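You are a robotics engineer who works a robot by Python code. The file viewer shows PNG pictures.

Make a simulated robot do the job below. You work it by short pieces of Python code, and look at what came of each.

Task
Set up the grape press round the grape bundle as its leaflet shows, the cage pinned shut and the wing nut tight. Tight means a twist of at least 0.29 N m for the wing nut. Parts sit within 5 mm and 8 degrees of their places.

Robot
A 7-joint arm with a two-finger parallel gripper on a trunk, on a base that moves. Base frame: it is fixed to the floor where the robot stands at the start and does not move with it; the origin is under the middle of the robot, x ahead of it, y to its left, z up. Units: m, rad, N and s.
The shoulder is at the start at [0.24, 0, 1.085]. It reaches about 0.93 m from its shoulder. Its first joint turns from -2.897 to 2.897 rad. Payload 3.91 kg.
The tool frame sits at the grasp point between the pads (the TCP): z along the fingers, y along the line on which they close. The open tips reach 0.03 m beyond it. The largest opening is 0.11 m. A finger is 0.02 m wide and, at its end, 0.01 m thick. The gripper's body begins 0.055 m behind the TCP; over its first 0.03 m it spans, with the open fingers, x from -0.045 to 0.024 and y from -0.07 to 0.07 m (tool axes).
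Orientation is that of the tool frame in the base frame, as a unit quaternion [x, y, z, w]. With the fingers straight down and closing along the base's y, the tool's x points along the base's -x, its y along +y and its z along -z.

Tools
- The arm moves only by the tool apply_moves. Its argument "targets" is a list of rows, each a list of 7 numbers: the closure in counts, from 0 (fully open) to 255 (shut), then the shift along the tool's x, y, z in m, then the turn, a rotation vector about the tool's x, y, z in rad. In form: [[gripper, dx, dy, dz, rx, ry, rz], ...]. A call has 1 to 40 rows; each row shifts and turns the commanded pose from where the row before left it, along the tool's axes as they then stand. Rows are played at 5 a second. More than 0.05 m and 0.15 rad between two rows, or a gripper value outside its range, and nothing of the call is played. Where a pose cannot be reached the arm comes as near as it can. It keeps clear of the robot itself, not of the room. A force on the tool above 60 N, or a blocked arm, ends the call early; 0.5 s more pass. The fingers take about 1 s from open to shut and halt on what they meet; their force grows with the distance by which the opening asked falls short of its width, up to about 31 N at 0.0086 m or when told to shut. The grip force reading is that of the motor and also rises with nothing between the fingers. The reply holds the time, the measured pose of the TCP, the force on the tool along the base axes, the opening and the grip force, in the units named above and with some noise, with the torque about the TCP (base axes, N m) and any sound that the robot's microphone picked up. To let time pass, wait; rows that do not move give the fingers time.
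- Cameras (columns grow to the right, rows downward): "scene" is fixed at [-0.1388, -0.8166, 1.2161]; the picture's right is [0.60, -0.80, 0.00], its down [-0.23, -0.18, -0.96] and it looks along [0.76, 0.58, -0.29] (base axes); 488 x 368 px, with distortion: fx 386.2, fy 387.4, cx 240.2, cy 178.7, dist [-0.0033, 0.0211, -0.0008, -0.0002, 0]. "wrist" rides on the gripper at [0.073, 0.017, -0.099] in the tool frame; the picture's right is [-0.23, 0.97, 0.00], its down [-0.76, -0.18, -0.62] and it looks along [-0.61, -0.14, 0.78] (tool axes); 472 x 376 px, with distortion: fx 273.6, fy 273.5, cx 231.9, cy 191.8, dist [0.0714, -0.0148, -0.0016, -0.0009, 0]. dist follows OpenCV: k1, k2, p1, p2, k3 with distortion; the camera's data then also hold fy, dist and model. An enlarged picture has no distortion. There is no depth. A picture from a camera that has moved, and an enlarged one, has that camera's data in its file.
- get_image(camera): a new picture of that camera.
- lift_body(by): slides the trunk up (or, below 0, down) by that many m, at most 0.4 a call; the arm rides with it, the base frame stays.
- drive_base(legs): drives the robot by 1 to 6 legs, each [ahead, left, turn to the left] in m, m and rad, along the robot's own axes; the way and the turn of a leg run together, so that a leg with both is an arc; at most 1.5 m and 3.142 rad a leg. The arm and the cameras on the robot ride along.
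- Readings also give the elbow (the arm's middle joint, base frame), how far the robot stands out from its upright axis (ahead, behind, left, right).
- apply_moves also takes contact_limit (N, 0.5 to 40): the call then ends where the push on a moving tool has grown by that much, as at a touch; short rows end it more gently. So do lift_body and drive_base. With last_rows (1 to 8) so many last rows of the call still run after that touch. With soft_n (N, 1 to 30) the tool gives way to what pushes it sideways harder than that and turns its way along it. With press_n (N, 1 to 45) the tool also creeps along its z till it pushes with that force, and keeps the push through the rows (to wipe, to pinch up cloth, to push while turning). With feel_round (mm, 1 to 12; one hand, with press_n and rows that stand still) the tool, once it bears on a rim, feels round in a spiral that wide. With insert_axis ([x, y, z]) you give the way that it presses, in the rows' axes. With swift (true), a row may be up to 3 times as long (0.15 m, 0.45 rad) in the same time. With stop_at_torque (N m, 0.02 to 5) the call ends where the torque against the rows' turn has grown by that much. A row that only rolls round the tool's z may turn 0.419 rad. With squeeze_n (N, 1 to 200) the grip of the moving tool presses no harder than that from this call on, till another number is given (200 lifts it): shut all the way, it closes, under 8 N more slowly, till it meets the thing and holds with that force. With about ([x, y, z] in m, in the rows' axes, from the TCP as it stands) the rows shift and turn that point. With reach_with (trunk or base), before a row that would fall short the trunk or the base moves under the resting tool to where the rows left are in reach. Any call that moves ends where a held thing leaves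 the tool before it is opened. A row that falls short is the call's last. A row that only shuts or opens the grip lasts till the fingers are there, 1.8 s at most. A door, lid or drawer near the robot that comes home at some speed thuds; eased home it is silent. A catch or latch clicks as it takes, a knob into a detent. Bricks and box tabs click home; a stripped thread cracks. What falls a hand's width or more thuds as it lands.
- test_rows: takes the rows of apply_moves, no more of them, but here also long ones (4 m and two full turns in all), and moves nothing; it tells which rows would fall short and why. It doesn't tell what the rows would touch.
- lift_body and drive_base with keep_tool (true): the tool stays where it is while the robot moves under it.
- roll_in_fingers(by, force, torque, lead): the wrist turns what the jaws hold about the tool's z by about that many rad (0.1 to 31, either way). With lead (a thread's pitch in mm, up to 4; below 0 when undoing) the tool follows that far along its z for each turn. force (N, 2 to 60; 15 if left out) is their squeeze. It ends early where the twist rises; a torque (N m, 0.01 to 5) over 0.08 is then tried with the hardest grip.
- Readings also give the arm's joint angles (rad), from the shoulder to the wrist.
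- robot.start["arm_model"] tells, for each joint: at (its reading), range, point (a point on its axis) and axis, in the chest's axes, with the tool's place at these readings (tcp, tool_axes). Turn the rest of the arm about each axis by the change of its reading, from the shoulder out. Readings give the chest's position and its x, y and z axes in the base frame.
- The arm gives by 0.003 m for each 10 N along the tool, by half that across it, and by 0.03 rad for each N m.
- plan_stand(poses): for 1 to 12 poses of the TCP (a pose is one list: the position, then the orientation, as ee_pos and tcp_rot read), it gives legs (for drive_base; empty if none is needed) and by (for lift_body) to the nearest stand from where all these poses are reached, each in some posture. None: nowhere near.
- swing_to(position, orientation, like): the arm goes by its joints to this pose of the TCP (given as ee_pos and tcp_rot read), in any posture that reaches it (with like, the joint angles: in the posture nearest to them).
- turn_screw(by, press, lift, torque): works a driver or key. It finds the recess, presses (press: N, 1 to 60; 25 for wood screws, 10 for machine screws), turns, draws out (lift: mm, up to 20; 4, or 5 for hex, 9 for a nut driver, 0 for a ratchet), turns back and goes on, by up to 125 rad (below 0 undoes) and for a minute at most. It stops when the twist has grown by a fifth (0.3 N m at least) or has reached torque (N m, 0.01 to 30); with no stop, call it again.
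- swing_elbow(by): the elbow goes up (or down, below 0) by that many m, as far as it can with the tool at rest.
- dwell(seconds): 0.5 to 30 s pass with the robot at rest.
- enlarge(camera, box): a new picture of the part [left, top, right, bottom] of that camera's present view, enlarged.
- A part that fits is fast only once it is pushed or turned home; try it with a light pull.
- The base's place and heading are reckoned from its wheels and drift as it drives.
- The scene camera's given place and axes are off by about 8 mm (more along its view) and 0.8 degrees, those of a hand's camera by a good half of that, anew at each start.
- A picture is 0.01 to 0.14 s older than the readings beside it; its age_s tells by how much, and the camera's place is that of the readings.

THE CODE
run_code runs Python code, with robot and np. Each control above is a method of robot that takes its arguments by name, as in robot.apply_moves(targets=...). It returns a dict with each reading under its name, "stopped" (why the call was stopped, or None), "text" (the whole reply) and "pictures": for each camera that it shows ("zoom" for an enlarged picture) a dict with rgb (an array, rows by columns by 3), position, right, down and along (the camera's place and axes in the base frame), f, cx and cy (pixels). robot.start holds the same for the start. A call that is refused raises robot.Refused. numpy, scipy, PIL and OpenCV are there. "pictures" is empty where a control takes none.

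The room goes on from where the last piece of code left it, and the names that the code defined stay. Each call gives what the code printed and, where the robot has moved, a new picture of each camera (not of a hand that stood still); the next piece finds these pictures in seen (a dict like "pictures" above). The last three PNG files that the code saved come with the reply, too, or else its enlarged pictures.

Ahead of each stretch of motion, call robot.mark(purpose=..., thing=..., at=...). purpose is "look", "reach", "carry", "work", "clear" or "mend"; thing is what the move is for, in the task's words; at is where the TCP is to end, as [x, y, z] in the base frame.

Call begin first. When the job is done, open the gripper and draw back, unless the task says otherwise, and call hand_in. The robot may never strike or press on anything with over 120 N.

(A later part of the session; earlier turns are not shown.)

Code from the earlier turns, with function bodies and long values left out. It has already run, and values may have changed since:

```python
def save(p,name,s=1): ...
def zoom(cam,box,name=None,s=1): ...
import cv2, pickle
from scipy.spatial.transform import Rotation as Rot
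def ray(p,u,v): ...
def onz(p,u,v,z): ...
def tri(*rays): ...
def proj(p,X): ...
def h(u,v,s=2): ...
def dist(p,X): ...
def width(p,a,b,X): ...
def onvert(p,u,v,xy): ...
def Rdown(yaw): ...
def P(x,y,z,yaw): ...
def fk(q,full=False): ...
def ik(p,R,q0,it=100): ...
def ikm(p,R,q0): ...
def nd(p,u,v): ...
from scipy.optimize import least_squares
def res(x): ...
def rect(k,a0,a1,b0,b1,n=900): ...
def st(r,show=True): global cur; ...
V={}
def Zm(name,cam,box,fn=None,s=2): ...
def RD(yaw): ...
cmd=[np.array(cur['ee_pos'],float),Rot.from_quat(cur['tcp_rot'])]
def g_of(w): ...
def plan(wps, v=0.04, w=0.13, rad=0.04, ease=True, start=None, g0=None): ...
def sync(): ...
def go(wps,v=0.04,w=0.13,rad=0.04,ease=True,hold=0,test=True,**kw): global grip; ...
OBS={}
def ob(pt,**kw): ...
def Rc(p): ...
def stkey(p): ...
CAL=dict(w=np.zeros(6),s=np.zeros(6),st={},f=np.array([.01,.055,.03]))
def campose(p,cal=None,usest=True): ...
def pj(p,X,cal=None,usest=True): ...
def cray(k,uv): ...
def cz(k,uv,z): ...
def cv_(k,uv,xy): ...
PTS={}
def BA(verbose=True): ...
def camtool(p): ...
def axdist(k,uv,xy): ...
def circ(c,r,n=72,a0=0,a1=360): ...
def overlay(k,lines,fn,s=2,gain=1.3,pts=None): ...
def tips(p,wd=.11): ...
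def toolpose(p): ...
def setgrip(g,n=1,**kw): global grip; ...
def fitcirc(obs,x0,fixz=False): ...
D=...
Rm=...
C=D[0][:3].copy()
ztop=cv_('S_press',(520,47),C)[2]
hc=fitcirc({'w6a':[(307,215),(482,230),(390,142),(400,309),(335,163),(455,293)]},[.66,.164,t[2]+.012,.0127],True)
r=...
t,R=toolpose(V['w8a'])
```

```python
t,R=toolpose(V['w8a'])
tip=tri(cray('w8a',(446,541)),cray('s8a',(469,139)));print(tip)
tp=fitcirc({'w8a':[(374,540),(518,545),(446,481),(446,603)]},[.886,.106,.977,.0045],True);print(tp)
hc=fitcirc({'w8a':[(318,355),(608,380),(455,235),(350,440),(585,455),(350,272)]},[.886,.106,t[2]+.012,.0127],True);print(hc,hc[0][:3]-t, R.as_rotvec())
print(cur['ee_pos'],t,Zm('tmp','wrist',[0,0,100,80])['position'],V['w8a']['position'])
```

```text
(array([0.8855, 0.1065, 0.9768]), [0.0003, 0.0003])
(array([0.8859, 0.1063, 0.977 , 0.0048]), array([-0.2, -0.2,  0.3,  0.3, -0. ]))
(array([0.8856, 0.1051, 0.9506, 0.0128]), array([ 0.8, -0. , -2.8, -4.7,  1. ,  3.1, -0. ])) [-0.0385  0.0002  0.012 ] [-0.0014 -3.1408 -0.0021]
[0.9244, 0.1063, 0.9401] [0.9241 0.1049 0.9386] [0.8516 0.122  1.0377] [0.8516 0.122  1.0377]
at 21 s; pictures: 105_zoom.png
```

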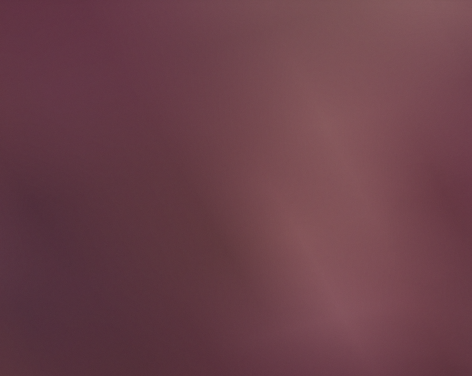

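```python
ob('sptip',w8a=(446,541),s8a=(469,139))
r=go([((0.9252,0.1076,0.905),0)],v=0.018,ease=False)
r=go([((0.9252,0.1076,0.884),0)],v=0.003,contact_limit=6)
Zm('w9a','wrist',[60,0,340,220],'a.png');Zm('s9a','scene',[165,110,245,190],'b.png')
t,R=toolpose(V['w9a']);print(t)
```

```text
t 22.3 p [0.9248, 0.1101, 0.9045] ypr [0.   0.23 0.11] F [0.4, -0.6, -8.5] T [-0.02, -0.29, -0.05] w 0.1061 g 31.2 stop None
   err mm [-0.4  2.5 -0.5] rot deg [0.11 0.23 0.  ] q [0.532, 1.534, -1.611, 1.0, -1.578, 1.518, -2.677] elbow [0.5891, -0.0228, 1.1287]
   joints allow a turn about the tool's z of [5.585, -0.175]
t 24.9 p [0.9244, 0.1066, 0.8874] ypr [0.   0.11 0.11] F [-0.5, -0.4, -6.5] T [0.01, -0.36, 0.0] w 0.1061 g 30.8 stop stopped in row 9: the force on the tool changed by as much as was asked; the commanded pose now lies on the row's line, as far along as the tool got
time_s: 24.9
ee_pos: [0.9244, 0.1066, 0.8874]
tcp_rot: [0.0, 1.0, 0.001, -0.001]
wrist_force: [-0.5, -0.4, -6.5]
wrist_torque: [0.01, -0.36, 0.0]
gripper_width: 0.1061
grasp_force: 30.8
joint angles: [0.531, 1.511, -1.625, 0.993, -1.588, 1.492, -2.679]
elbow: [0.5867, -0.022, 1.1212]
joints allow a turn about the tool's z of: [5.585, -0.175]
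trunk travel left (down, up): [-0.66, 0.023]
robot x, y, heading: [0.0229, 0.1322, -0.001]
stands out: [0.953, 0.34, 0.34, 0.34]
chest position: [0.1603, 0.1304, 1.1449]
chest axes: [[1.0, -0.0015, -0.0006], [0.0015, 1.0, 0.0], [0.0006, 0.0, 1.0]]
stopped in row 9: the force on the tool changed by as much as was asked; the commanded pose now lies on the row's line, as far along as the tool got
   joints allow a turn about the tool's z of [5.585, -0.175]
   stopped in row 9 the force on the tool changed by as much as was asked; the commanded pose now lies on the row's line, as far along as the tool got
[0.924  0.107  0.8869]
at 25 s; pictures: scene, wrist, a.png, b.png
```

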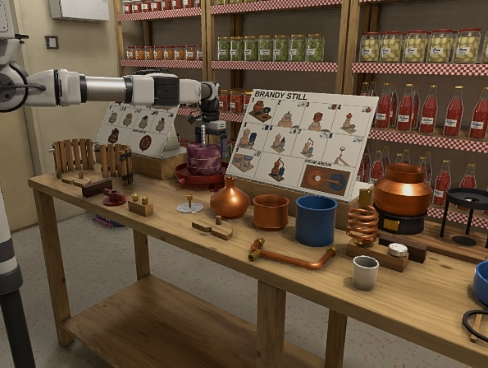

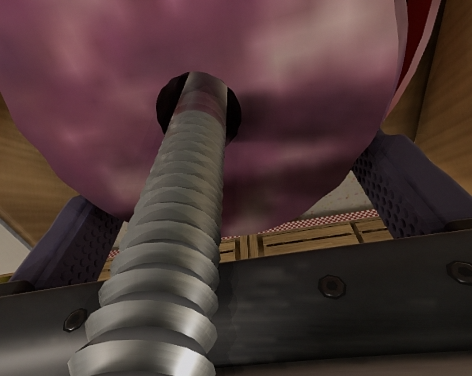

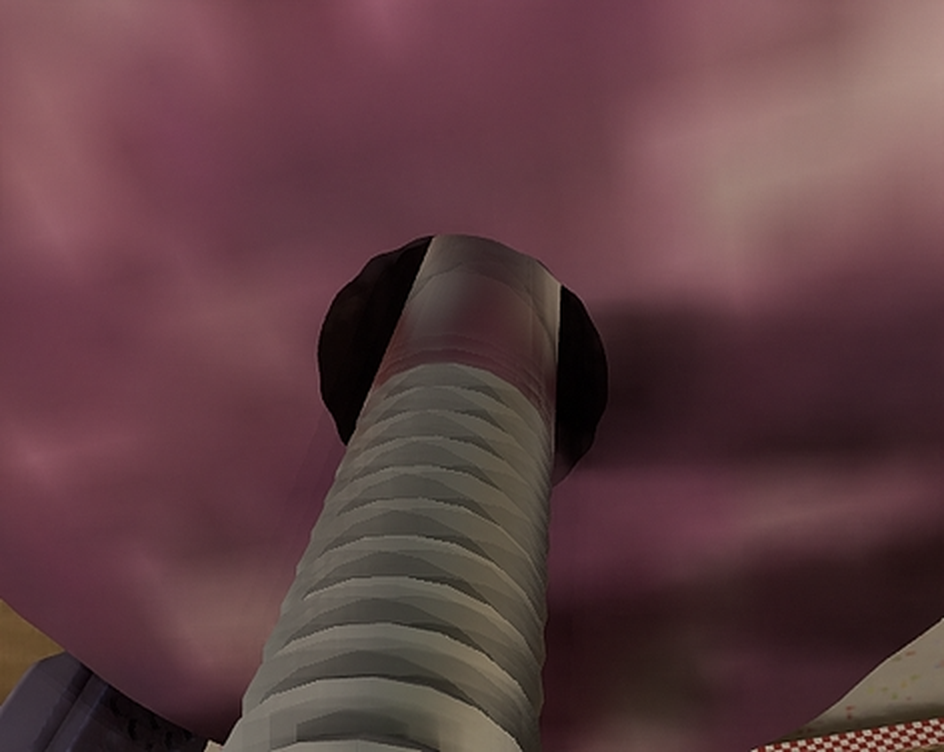

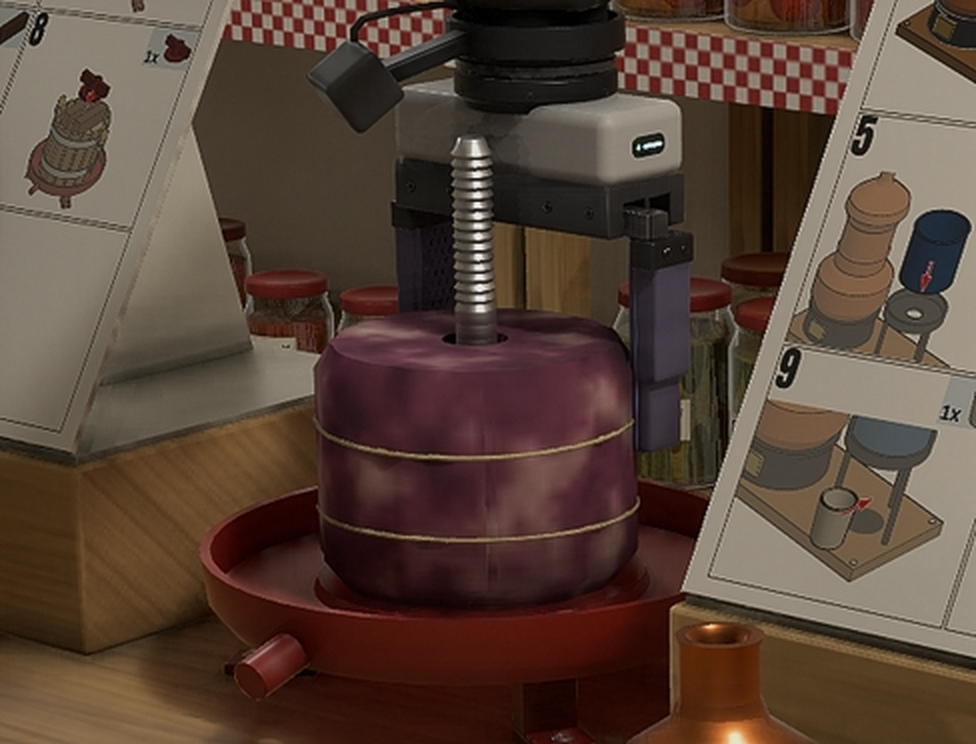

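```python
print(tri(cray('w1f',(351,351)),cray('S_cageA',(537,217))), tri(cray('w1f',(303,357)),cray('S_cageA',(555,223))),tri(cray('w1f',(319,447)),cray('S_cageA',(622,208))))
for n in ['Ar','Al','B0','B1']: print(n,PTS[n])
def cage(c,ang,z0,H=0.128,ri=0.0672,ro=0.0765,wd=0.0215,lugz=0.1075,Rl=0.094):
    L=[];c=np.array([c[0],c[1],0.])
    for i in range(8):
        a=np.radians(ang-90+(i+.5)*22.5);u=np.array([np.cos(a),np.sin(a),0]);v=np.array([-u[1],u[0],0])
        q=[c+u*r+v*s*wd/2 for r,s in [(ri,-1),(ri,1),(ro,1),(ro,-1),(ri,-1)]]
        L.append(np.array(q)+[0,0,z0+H]);L.append(np.array(q)+[0,0,z0])
    for s in (-90,90):
        a=np.radians(ang+s);lc=c+Rl*np.array([np.cos(a),np.sin(a),0])+[0,0,z0+lugz];L+=[circ(lc,.0062,24),circ(lc,.0112,24)]
    return L
cA=(PTS['Ar']+PTS['Al'])/2;d=PTS['Al']-PTS['Ar'];aA=np.degrees(np.arctan2(d[1],d[0]))-90
cB=(PTS['B0']+PTS['B1'])/2;d=PTS['B1']-PTS['B0'];aB=np.degrees(np.arctan2(d[1],d[0]))+90
print(cA,aA,cB,aB)
overlay('w1f',cage(cA,aA,.759),'a.png');overlay('S_cageA',cage(cA,aA,.759),'b.png');overlay('S_cageB',cage(cB,aB,.759,lugz=.115),'c.png')
```

```text
(array([0.6776, 0.321 , 0.8894]), [0.0001, 0.0001]) (array([0.6764, 0.3115, 0.8896]), [0.0001, 0.0001]) (array([0.6983, 0.3128, 0.8893]), [0.0001, 0.0001])
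Ar [0.6708 0.2961 0.8688]
Al [0.6945 0.4827 0.8688]
B0 [0.5686 0.5734 0.8768]
B1 [0.7556 0.5786 0.8776]
[0.6826 0.3894 0.8688] -7.241813400549319 [0.6621 0.576  0.8772] 91.58977780155858
at 25 s; pictures: a.png, b.png, c.png
```

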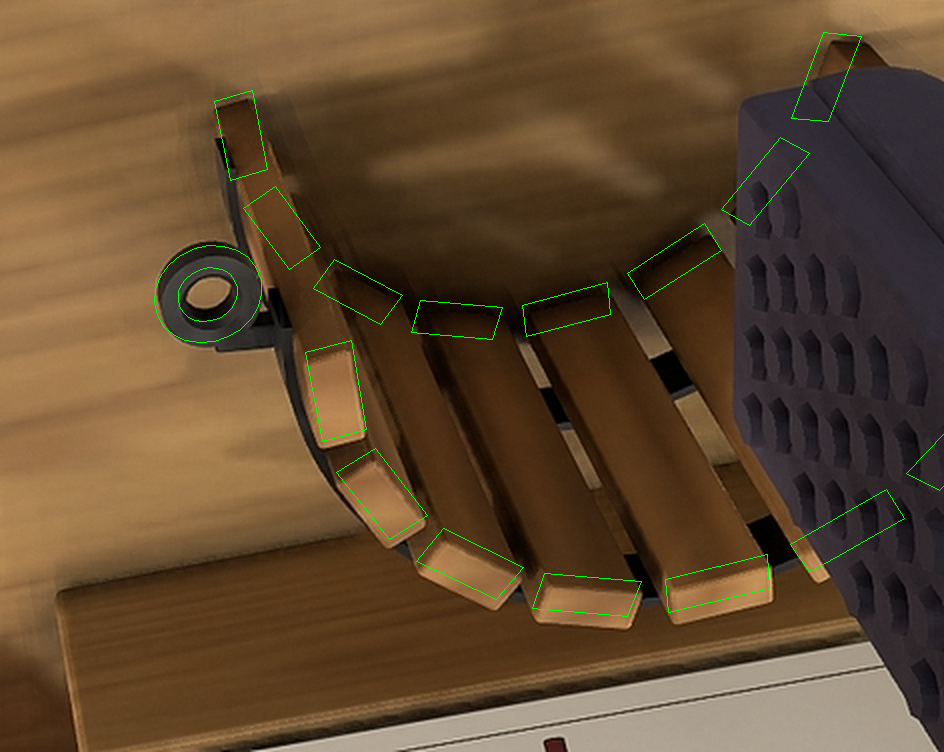

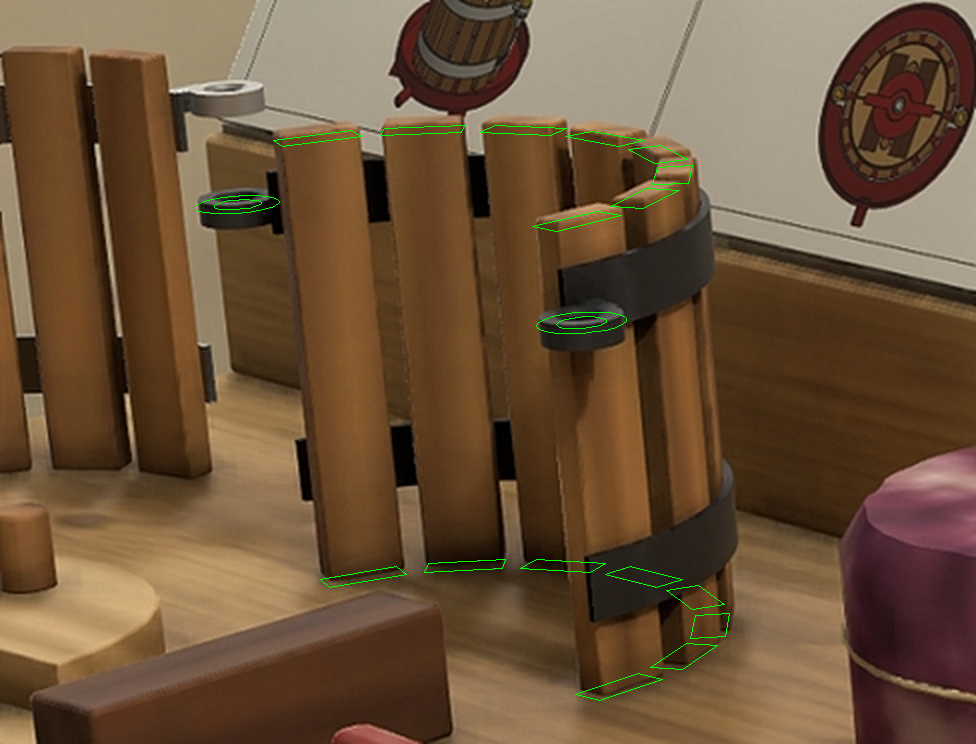

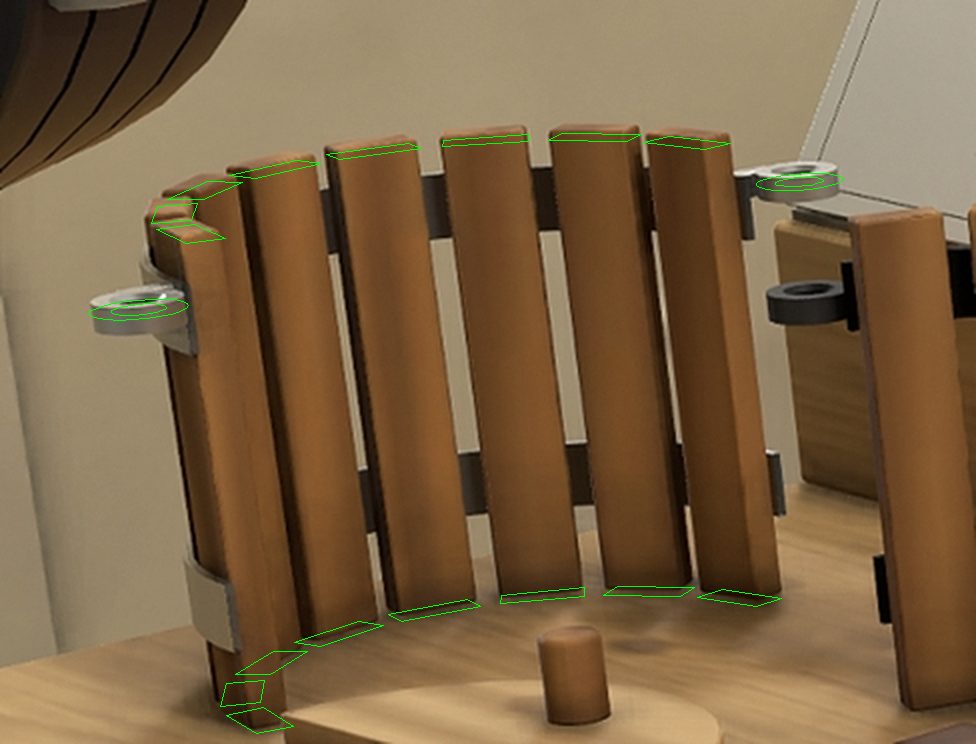

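```python
def cage(c,ang,z0,H=0.1295,ri=0.0672,ro=0.0765,wd=0.0215,lugz=0.109,Rl=0.094,bottom=True):
    L=[];c=np.array([c[0],c[1],0.])
    for i in range(8):
        a=np.radians(ang-90+(i+.5)*22.5);u=np.array([np.cos(a),np.sin(a),0]);v=np.array([-u[1],u[0],0])
        q=[c+u*r+v*s*wd/2 for r,s in [(ri,-1),(ri,1),(ro,1),(ro,-1),(ri,-1)]]
        L.append(np.array(q)+[0,0,z0+H])
        if bottom: L.append(np.array(q)+[0,0,z0])
    for s in (-90,90):
        a=np.radians(ang+s);lc=c+Rl*np.array([np.cos(a),np.sin(a),0])+[0,0,z0+lugz];L+=[circ(lc,.0058,24),circ(lc,.0108,24)]
    return L
def U(deg): return np.array([np.cos(np.radians(deg)),np.sin(np.radians(deg)),0])
gA=np.r_[cA[:2],0.8975]+0.0725*U(aA)
robot.mark(purpose='clear',thing='grape bundle',at=[0.928,0.107,1.03])
r=setgrip(0,2)
r=go([((0.929,0.107,0.897),0),((0.929,0.107,1.02),0)],v=0.035,rad=0.01)
robot.mark(purpose='reach',thing='dark cage half',at=list(gA))
r=go([((0.90,0.107,1.045),-5),((0.77,0.17,1.04),-45,g_of(.07)),((gA[0],gA[1],1.0),aA-90,g_of(.04)),((gA[0],gA[1],0.955),aA-90)],rad=0.05)
Zm('w10a','wrist',[0,0,472,300],'a.png');Zm('s10a','scene',[85,120,165,190],'b.png');Zm('s10b','scene',[165,115,245,195],'c.png')
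```

```text
t 26.3 p [0.9254, 0.1067, 0.8856] ypr [0.   0.11 0.11] F [-0.7, 1.1, -0.6] T [-0.03, -0.02, 0.0] w 0.1099 g 0.1 stop None
t 27.9 p [0.9296, 0.1085, 1.0187] ypr [0.   0.11 0.11] F [-0.6, -0.1, 0.7] T [0.0, 0.01, 0.01] w 0.1099 g 0.1 stop None
   err mm [ 0.6  1.5 -1.3] rot deg [0.11 0.11 0.  ] q [0.504, 1.688, -1.539, 0.939, -1.492, 1.665, -2.705] elbow [0.5889, -0.0108, 1.1871]
   joints allow a turn about the tool's z of [5.76, -0.175]
t 31.6 p [0.7542, 0.381, 0.953] ypr [-97.38   0.01   0.16] F [0.2, 0.8, -0.1] T [0.0, 0.02, -0.01] w 0.0402 g 0.1 stop None
   err mm [-0.3  0.7 -2. ] rot deg [-0.01 -0.16 -0.14] q [0.319, 1.71, -1.674, 1.593, -1.435, 1.466, -0.183] elbow [0.6118, 0.0524, 1.1914]
   joints allow a turn about the tool's z of [3.316, -2.793]
at 32 s; pictures: scene, wrist, a.png, b.png, c.png
```

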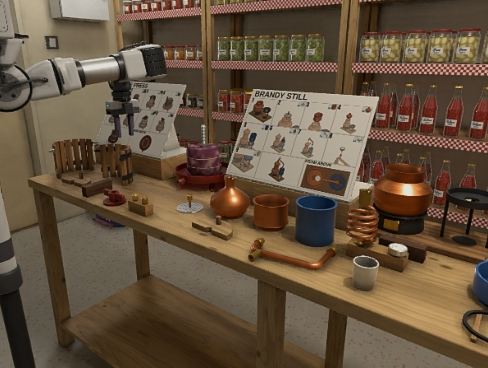

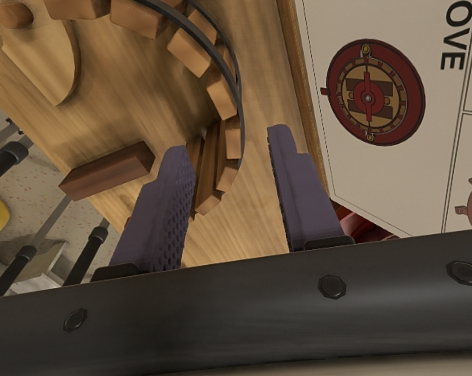

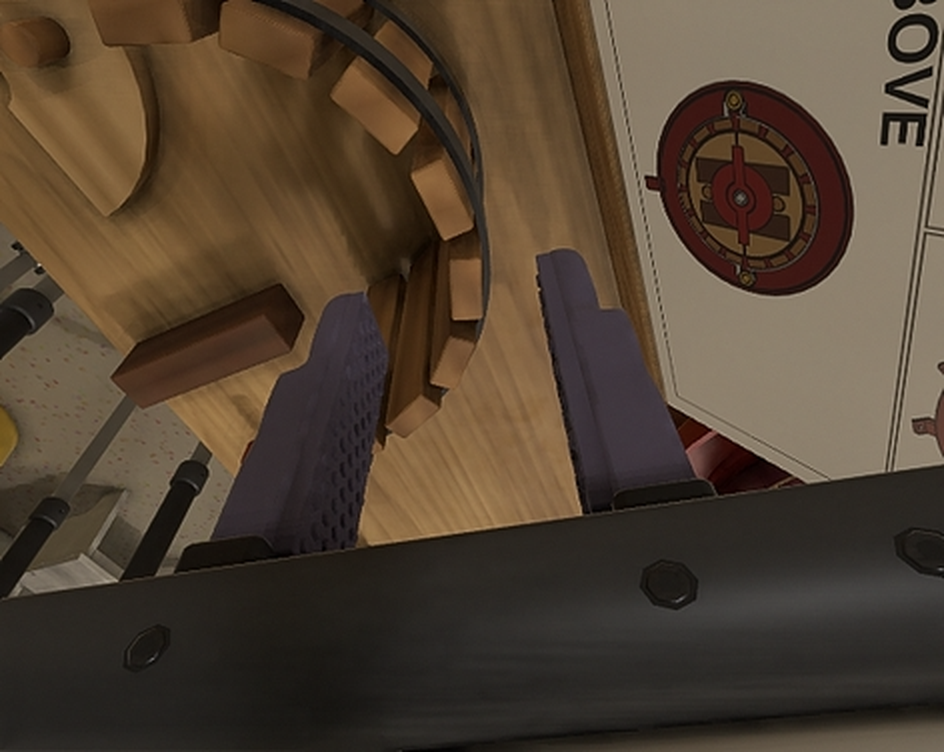

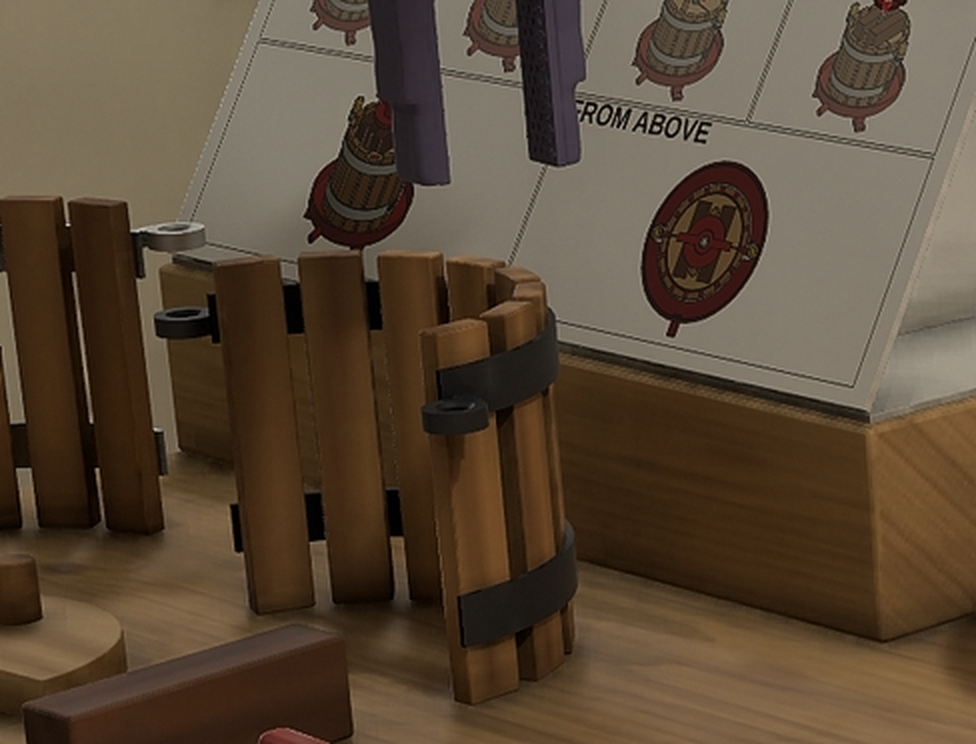

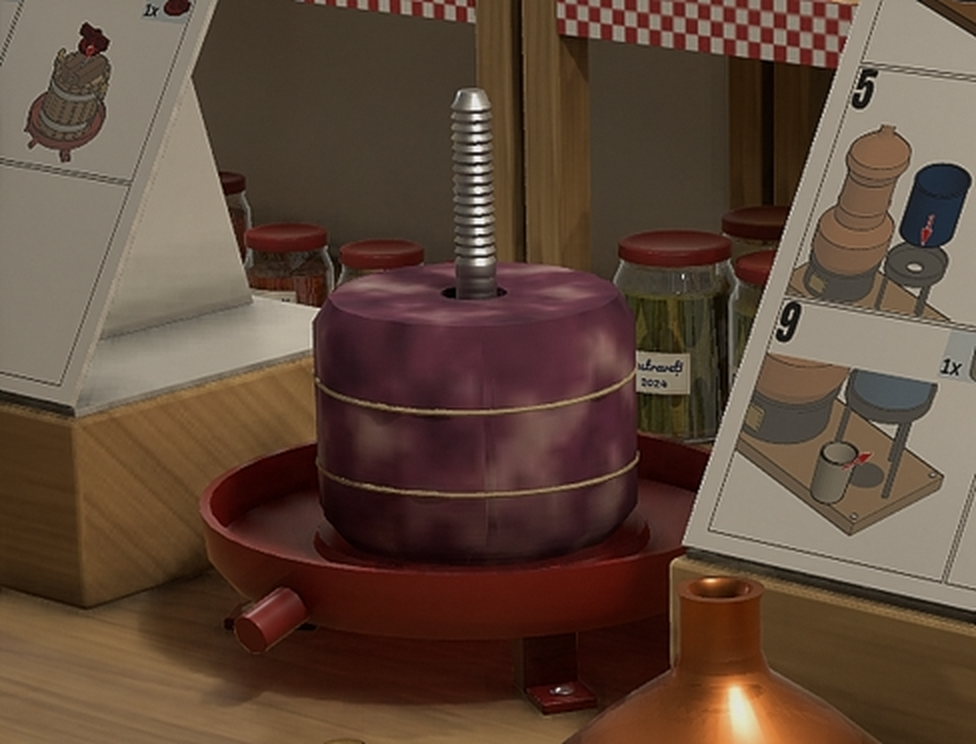

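```python
overlay('w10a',cage(cA,aA,.76,bottom=False),'a.png',pts=tips(V['s10a'],.0402))
print(toolpose(V['w10a'])[0])
p=Zm('w10b','wrist',[305,25,445,160],'b.png')
ob('leafc',w10a=(676,393),s10a=(853,386));ob('leafnut',w10a=(740,199),s10a=(704,241));ob('leafsp',w10a=(647,183),s10a=(672,336))
for n in ['leafc','leafnut','leafsp']: print(tri(*[cray(k,uv) for k,uv in OBS[n].items()]))
c0=tri(*[cray(k,uv) for k,uv in OBS['leafnut'].items()])[0]
ex=np.array([0,-1,0.]);ey=np.array([-.5,0,-.866])
n=900;A,Bq=np.meshgrid(np.linspace(-.05,.05,n),np.linspace(-.05,.05,n));X=c0+A.reshape(-1,1)*ex+Bq.reshape(-1,1)*ey
uv=pj(p,X).reshape(n,n,2).astype(np.float32);save(np.clip(cv2.remap(p['rgb'],uv[...,0],uv[...,1],cv2.INTER_CUBIC)*1.8,0,255).astype(np.uint8),'c.png')
```

```text
[0.7546 0.3817 0.954 ]
(array([0.8137, 0.2668, 0.8515]), [0.0007, 0.0007])
(array([0.8338, 0.3659, 0.8871]), [0.0003, 0.0003])
(array([0.8158, 0.3656, 0.8549]), [0.0004, 0.0004])
at 32 s; pictures: a.png, b.png, c.png
```

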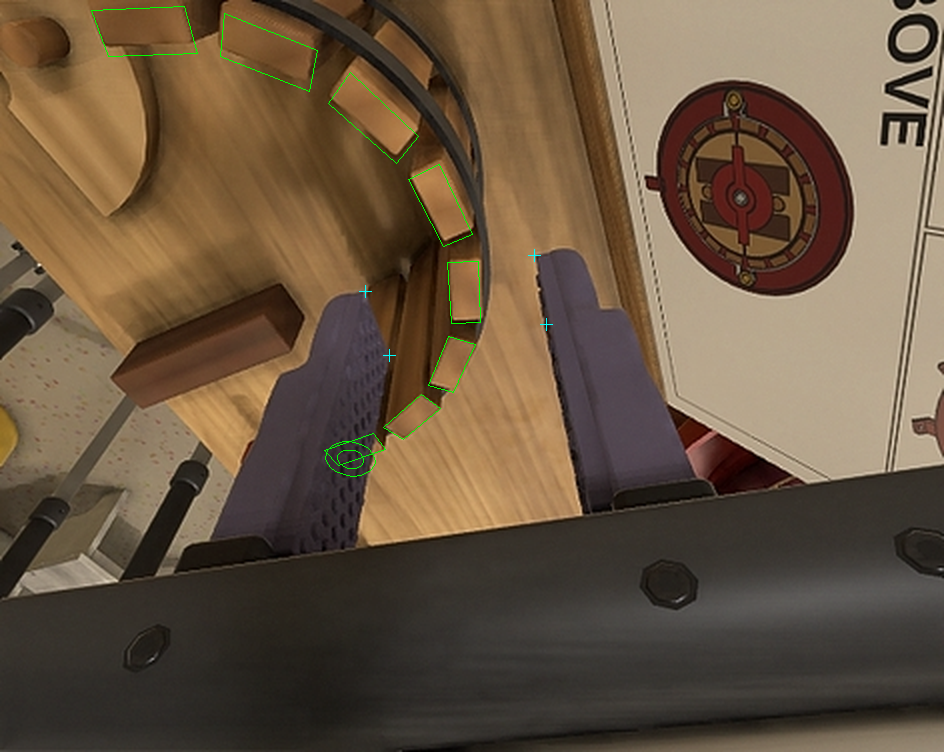

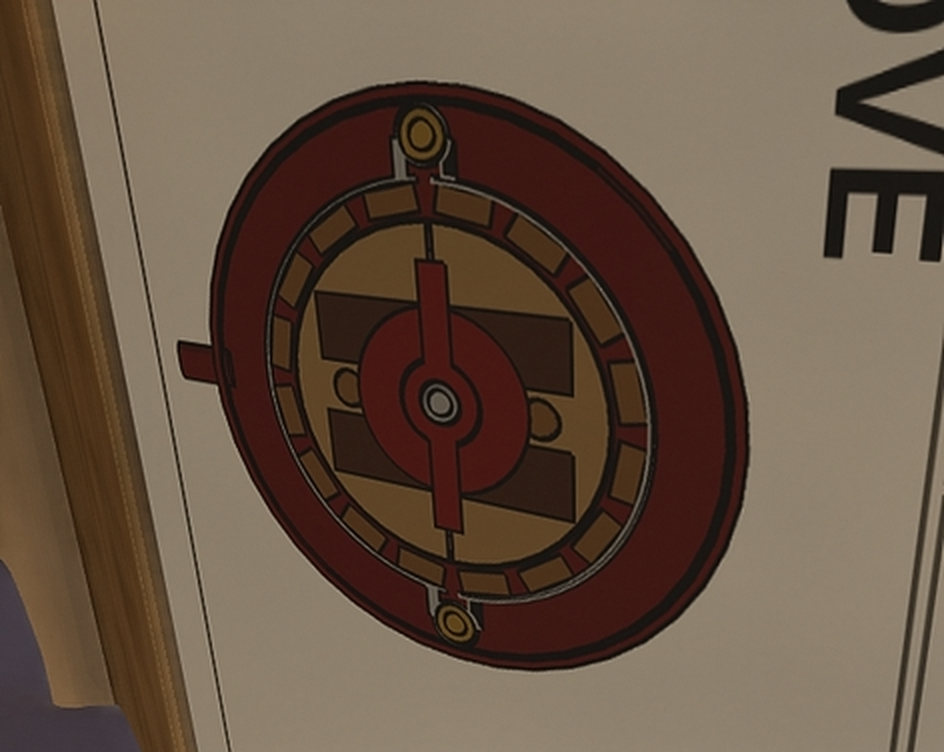

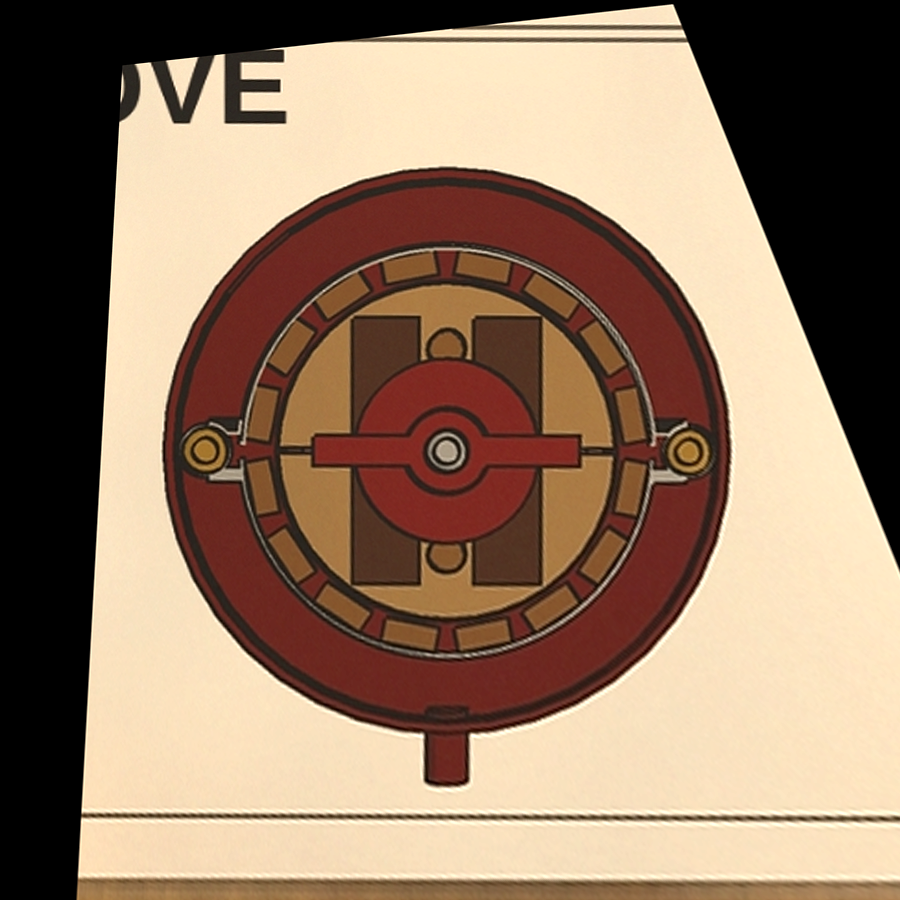

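```python
r=go([((gA[0]+.0005,gA[1],0.8985),aA-90)],v=0.02)
r=setgrip(255,1)
Zm('w11a','wrist',[0,0,472,300]);Zm('s11a','scene',[85,120,165,190])
t,R=toolpose(V['w11a']);print(t)
overlay('w11a',cage(cA,aA,.76,bottom=False),'a.png');overlay('s11a',cage(cA,aA,.76,bottom=True),'b.png')
```

```text
t 33.0 p [0.7549, 0.3811, 0.8978] ypr [-97.38   0.01   0.16] F [0.1, 0.0, -0.8] T [-0.02, -0.01, -0.01] w 0.0402 g 0.0 stop None
   err mm [-0.1  0.8 -0.7] rot deg [-0.01 -0.16 -0.14] q [0.309, 1.639, -1.747, 1.588, -1.508, 1.393, -0.176] elbow [0.6126, 0.0561, 1.1657]
   joints allow a turn about the tool's z of [3.142, -2.793]
t 34.0 p [0.7551, 0.3809, 0.8978] ypr [-97.38  -0.07   0.25] F [-0.4, 0.1, 0.6] T [-0.02, -0.01, -0.06] w 0.0143 g 30.6 stop None
[0.7541 0.3828 0.8965]
at 34 s; pictures: scene, wrist, a.png, b.png
```

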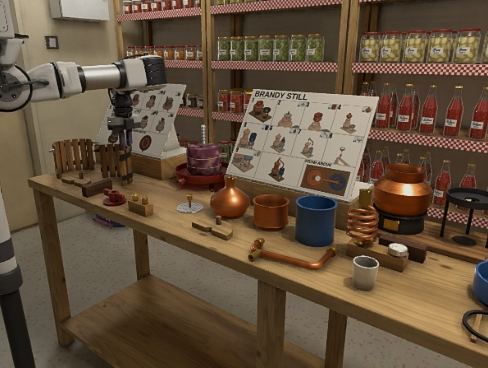

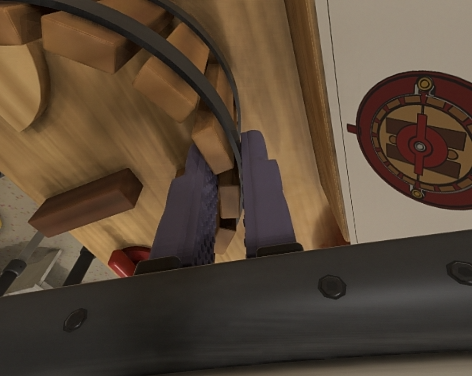

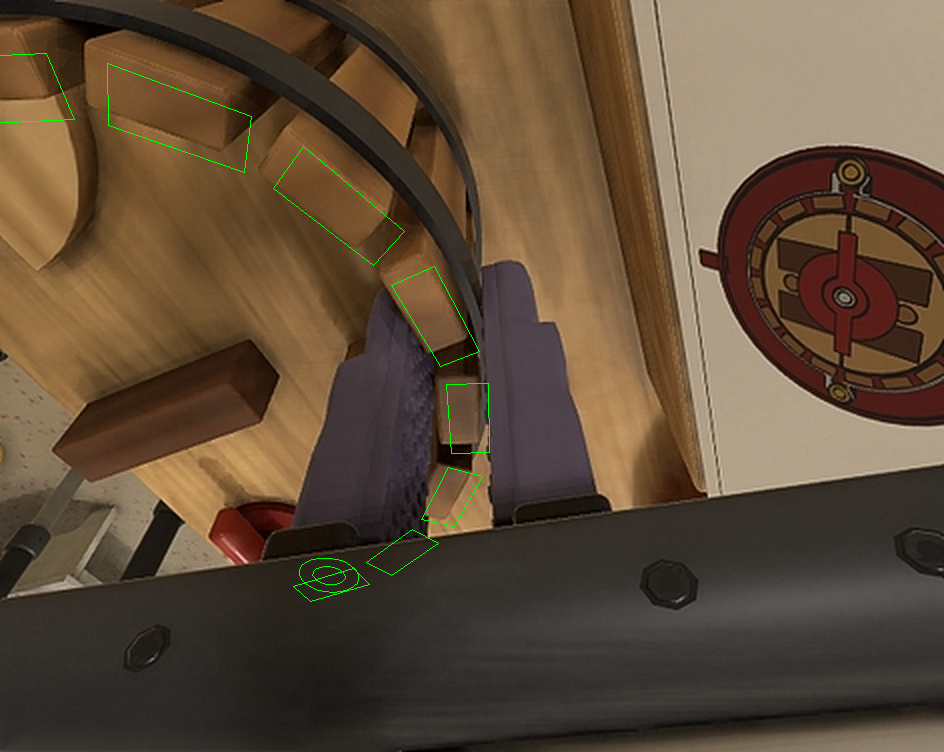

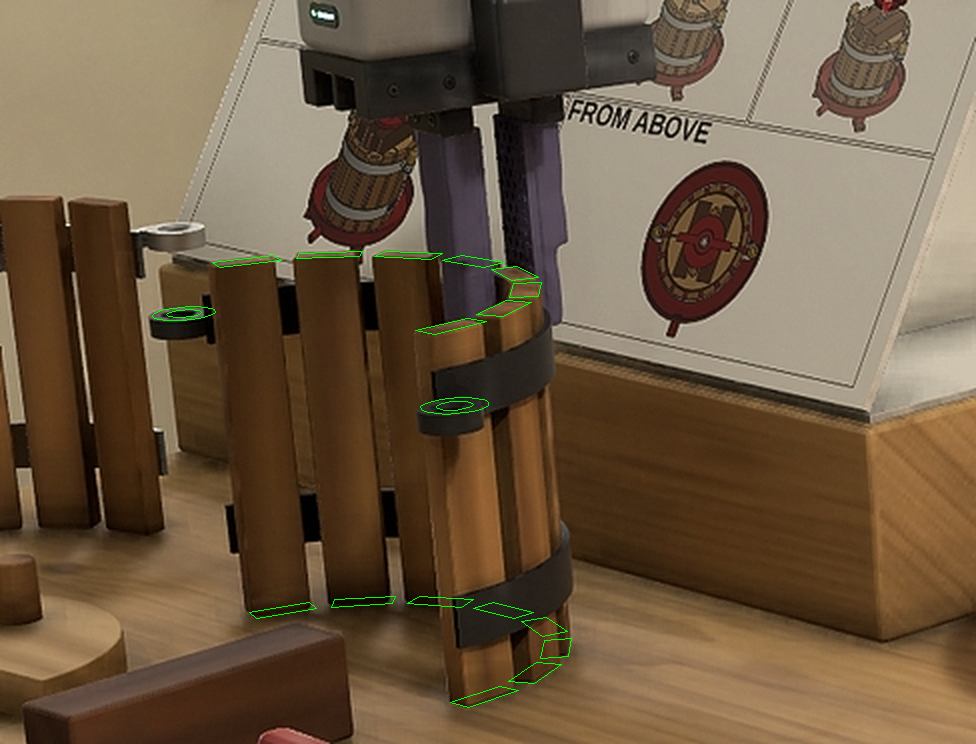

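```python
robot.mark(purpose='carry',thing='dark cage half',at=[0.96,0.106,0.937])
wps=[((gA[0],gA[1],1.02),aA-90),((0.80,0.19,1.13),-92),((0.87,0.112,1.13),-90),((0.925,0.106,1.128),-90),((0.961,0.106,1.056),-90)]
r=go(wps,v=0.035,rad=0.04,hold=1)
Zm('w12a','wrist',[0,0,472,300],'a.png');Zm('s12a','scene',[165,85,255,160],'b.png')
t,R=toolpose(V['w12a']);print(t)
```

```text
t 38.4 p [0.9605, 0.1085, 1.054] ypr [-90.08  -0.08  -0.24] F [0.5, 0.1, -2.9] T [-0.02, -0.08, 0.03] w 0.0143 g 31.4 stop None
   err mm [-0.5  2.5 -2. ] rot deg [-0.08  0.24 -0.08] q [0.321, 1.749, -1.604, 0.574, -1.447, 1.705, -1.312] elbow [0.6043, 0.0494, 1.2069]
   joints allow a turn about the tool's z of [4.363, -1.571]
[0.9612 0.1086 1.0533]
at 38 s; pictures: scene, wrist, a.png, b.png
```

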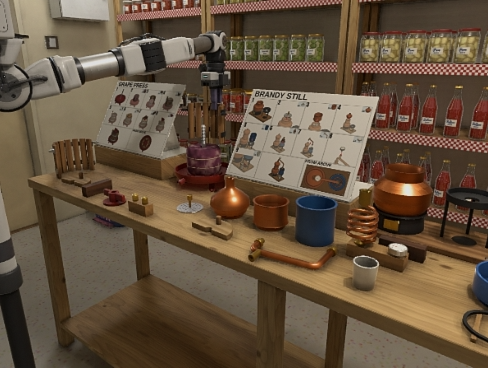

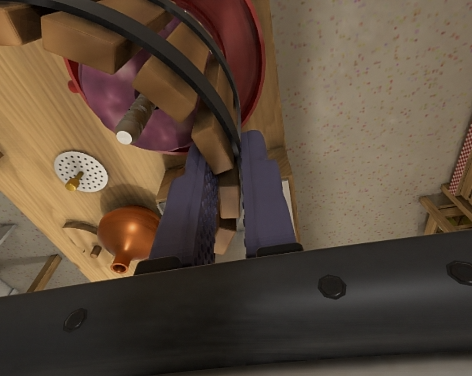

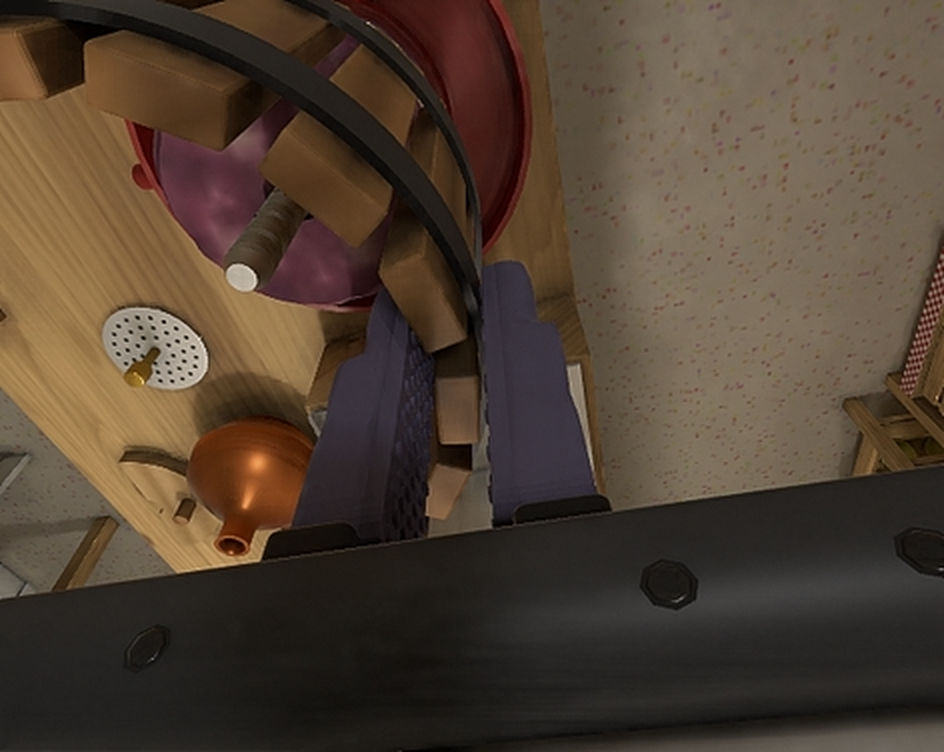

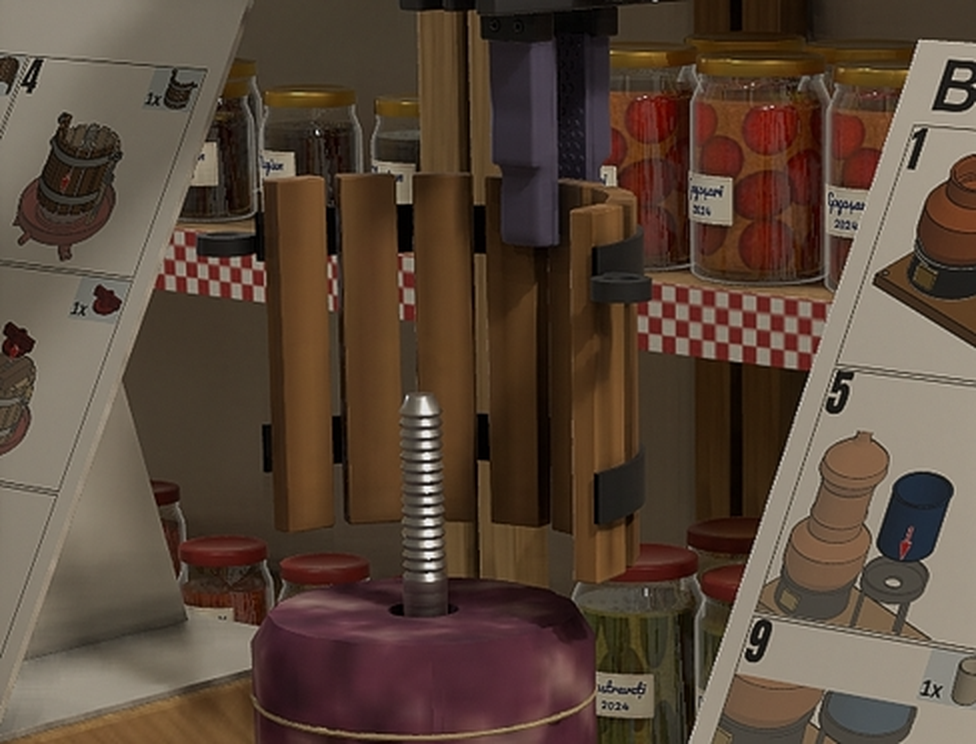

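```python
ob('sptip',w12a=(241,277),s12a=(419,395),s10b=(469,90),S_press=(519,47))
BA(False);print(PTS['sptip'],CAL['w'],CAL['s'])
def cpt(key,lugz=0.109,H=0.1295,ri=0.0672,ro=0.0765,wd=0.0208,Rl=0.094):
    if key[0]=='lug': return np.array([0,key[1]*Rl,lugz])
    i,r,s,top=key;a=np.radians(-90+(i+.5)*22.5);u=np.array([np.cos(a),np.sin(a),0]);v=np.array([-u[1],u[0],0])
    return u*(ri if r=='i' else ro)+v*s*wd/2+[0,0,H*top]
def fitcage(obs,c0,ang,lugz=0.109,flat=False):
    def pose(x): return x[:3],Rot.from_rotvec([x[4],x[5],0])*Rot.from_euler('z',x[3])
    def res(x):
        c,R=pose(x);out=[]
        for k,l in obs.items():
            X=c+R.apply([cpt(key,lugz) for key in l]);e=pj(V[k],X)-np.array([h(*uv) for uv in l.values()])
            dist_=np.linalg.norm(X-V[k]['position'],axis=1)[:,None]
            out+=list((e*dist_/V[k]['f']*1000).ravel())
        out+=[x[4]*(1e4 if flat else 10),x[5]*(1e4 if flat else 10)]
        return np.array(out)
    s=least_squares(res,np.r_[c0,np.radians(ang),0,0],loss='soft_l1',f_scale=.7);x=s.x;c,R=pose(x)
    print('c',c,'yaw',np.degrees(x[3]).round(2),'tilt',np.degrees(x[4:]).round(2),'lugs',c+R.apply(cpt(('lug',-1),lugz)),c+R.apply(cpt(('lug',1),lugz)),'\n res',np.round(s.fun,1))
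    return c,R
wobsA={(7,'i',-1,1):(50,97),(6,'i',1,1):(86,104),(6,'i',-1,1):(223,149),(6,'o',1,1):(84,42),(6,'o',-1,1):(229,97),(5,'i',1,1):(260,168),(5,'i',-1,1):(359,247),(5,'o',-1,1):(389,210),(5,'o',1,1):(291,126),(4,'i',1,1):(380,273),(4,'i',-1,1):(430,353),(4,'o',-1,1):(467,337),(3,'i',-1,1):(442,443),(3,'o',-1,1):(479,443),(3,'o',1,1):(477,376),(2,'o',-1,1):(446,519),(2,'o',1,1):(473,470)}
sobs={('lug',1):(226,237),('lug',-1):(621,277),(7,'i',1,0):(287,531),(7,'i',-1,0):(332,527),(7,'i',1,1):(276,181),(7,'i',-1,1):(324,177),(0,'i',-1,0):(574,578),(0,'o',-1,0):(597,583),(0,'i',-1,1):(569,210),(0,'o',-1,1):(592,212),(6,'i',-1,0):(398,522),(4,'i',-1,0):(546,527)}
c,Rg_=fitcage({'w12a':wobsA,'s12a':sobs},[.888,.108,.916],0)
t,R=toolpose(V['w12a']);inA=(R.inv().apply(c-t),R.inv()*Rg_);print(inA[0],t)
def show_cage(k,c,R,fn,lugz=.109,bottom=True,extra=[]):
    L=[c+R.apply(l) for l in cage([0,0],0,0,lugz=lugz,bottom=bottom)];overlay(k,L+extra,fn)
show_cage('w12a',c,Rg_,'a.png',bottom=False);show_cage('s12a',c,Rg_,'b.png')
print('floor',[cv_('W_p',uv,xy)[2] for uv,xy in [((470,227),C[:2]+[-.064*.98,.064*.2])]],[cv_('w1c',(500,176),C[:2]+[-.064*.9,.064*.42])[2]],cz('w3a',(590,565),.80),cz('w3a',(590,580),.8062))
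```

```text
[0.8861 0.1069 0.9764] [ 0.0014 -0.0024  0.0072 -0.0048 -0.0011 -0.0006] [ 0.0085  0.0059  0.0103 -0.0074  0.0049 -0.0026]
c [0.8878 0.1087 0.9171] yaw 0.41 tilt [-0.1   0.04] lugs [0.8885 0.0149 1.0263] [0.8872 0.2028 1.0259] 
 res [-0.   0.4  0.6  0.2  0.   0.6  0.4 -0.2 -0.  -0.6 -0.6  0.5 -0.4  0.2 -0.2  0.4 -0.9  0.3 -0.4 -0.4 -0.5 -0.2  0.2 -0.1 -0.1 -0.1  0.4 -0.4  0.2 -0.9  0.3
 -0.3  0.3 -0.4 -1.1 -1.3  0.3 -0.2  1.5  0.9  1.7 -0.4  0.8  0.1  0.4  0.1 -0.6  0.8 -0.4 -0.1 -0.6 -0.3 -0.3 -0.5  2.5 -0.4 -3.3 -0.1 -0.   0. ]
[ 0.0001 -0.073   0.1365] [0.9612 0.1086 1.0533]
floor [np.float64(0.7980135470264385)] [np.float64(0.7975857659625178)] [0.822  0.1213 0.8   ] [0.8227 0.1205 0.8062]
at 38 s; pictures: a.png, b.png
```

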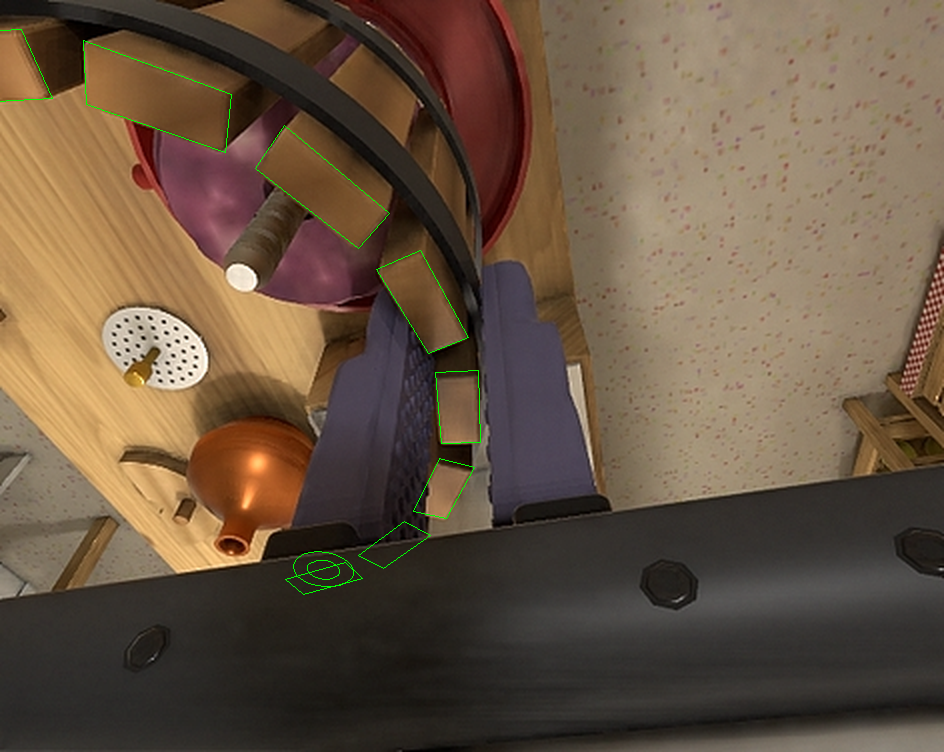

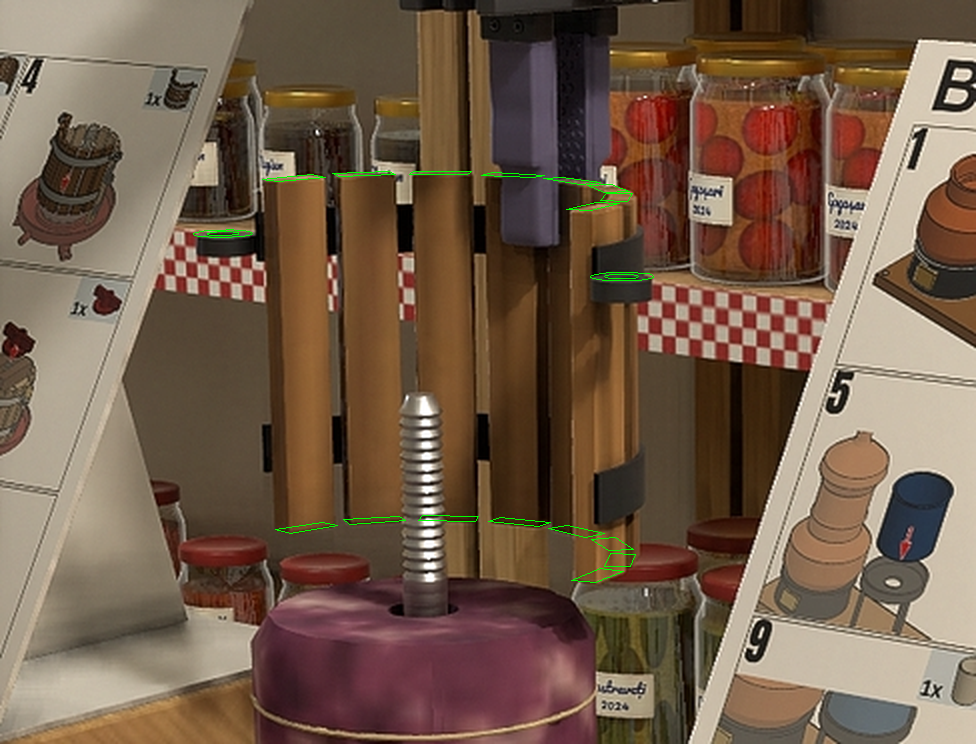

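```python
def tcpnow():
    p=robot.get_image(camera='wrist')['pictures']['wrist'];t,R=toolpose(p);return t,R
def ypr(R): return np.round((R*Rot.from_quat([0,1,0,0]).inv()).as_euler('ZYX',degrees=True),2)
def where(inh=None):
    t,R=tcpnow();print('tcp',t,ypr(R),'cmd',cmd[0])
    if inh is not None: print('obj',t+R.apply(inh[0]),np.round((R*inh[1]).as_euler('ZYX',degrees=True),2))
    return t,R
C=np.array([0.886,0.1065,0.8062])
r=go([((0.9598,0.1058,1.04),-90.4),((0.9595,0.1058,0.95),-90.4)],v=0.016,rad=0.01)
t,R=where(inA)
Zm('s13a','scene',[165,115,245,195],'a.png')
```

```text
t 40.9 p [0.9596, 0.1074, 0.9493] ypr [-90.24  -0.16  -0.32] F [0.5, 0.4, -3.0] T [0.04, -0.1, -0.02] w 0.0143 g 31.1 stop None
   err mm [ 0.1  1.6 -0.7] rot deg [-0.16  0.32  0.16] q [0.38, 1.611, -1.646, 0.698, -1.487, 1.557, -1.253] elbow [0.6082, 0.0292, 1.1552]
   joints allow a turn about the tool's z of [4.189, -1.745]
tcp [0.959  0.1066 0.9485] [-90.23  -0.13  -0.12] cmd [0.9595 0.1058 0.95  ]
obj [0.8858 0.1067 0.8122] [ 0.36 -0.04 -0.09]
at 41 s; pictures: scene, wrist, a.png
```

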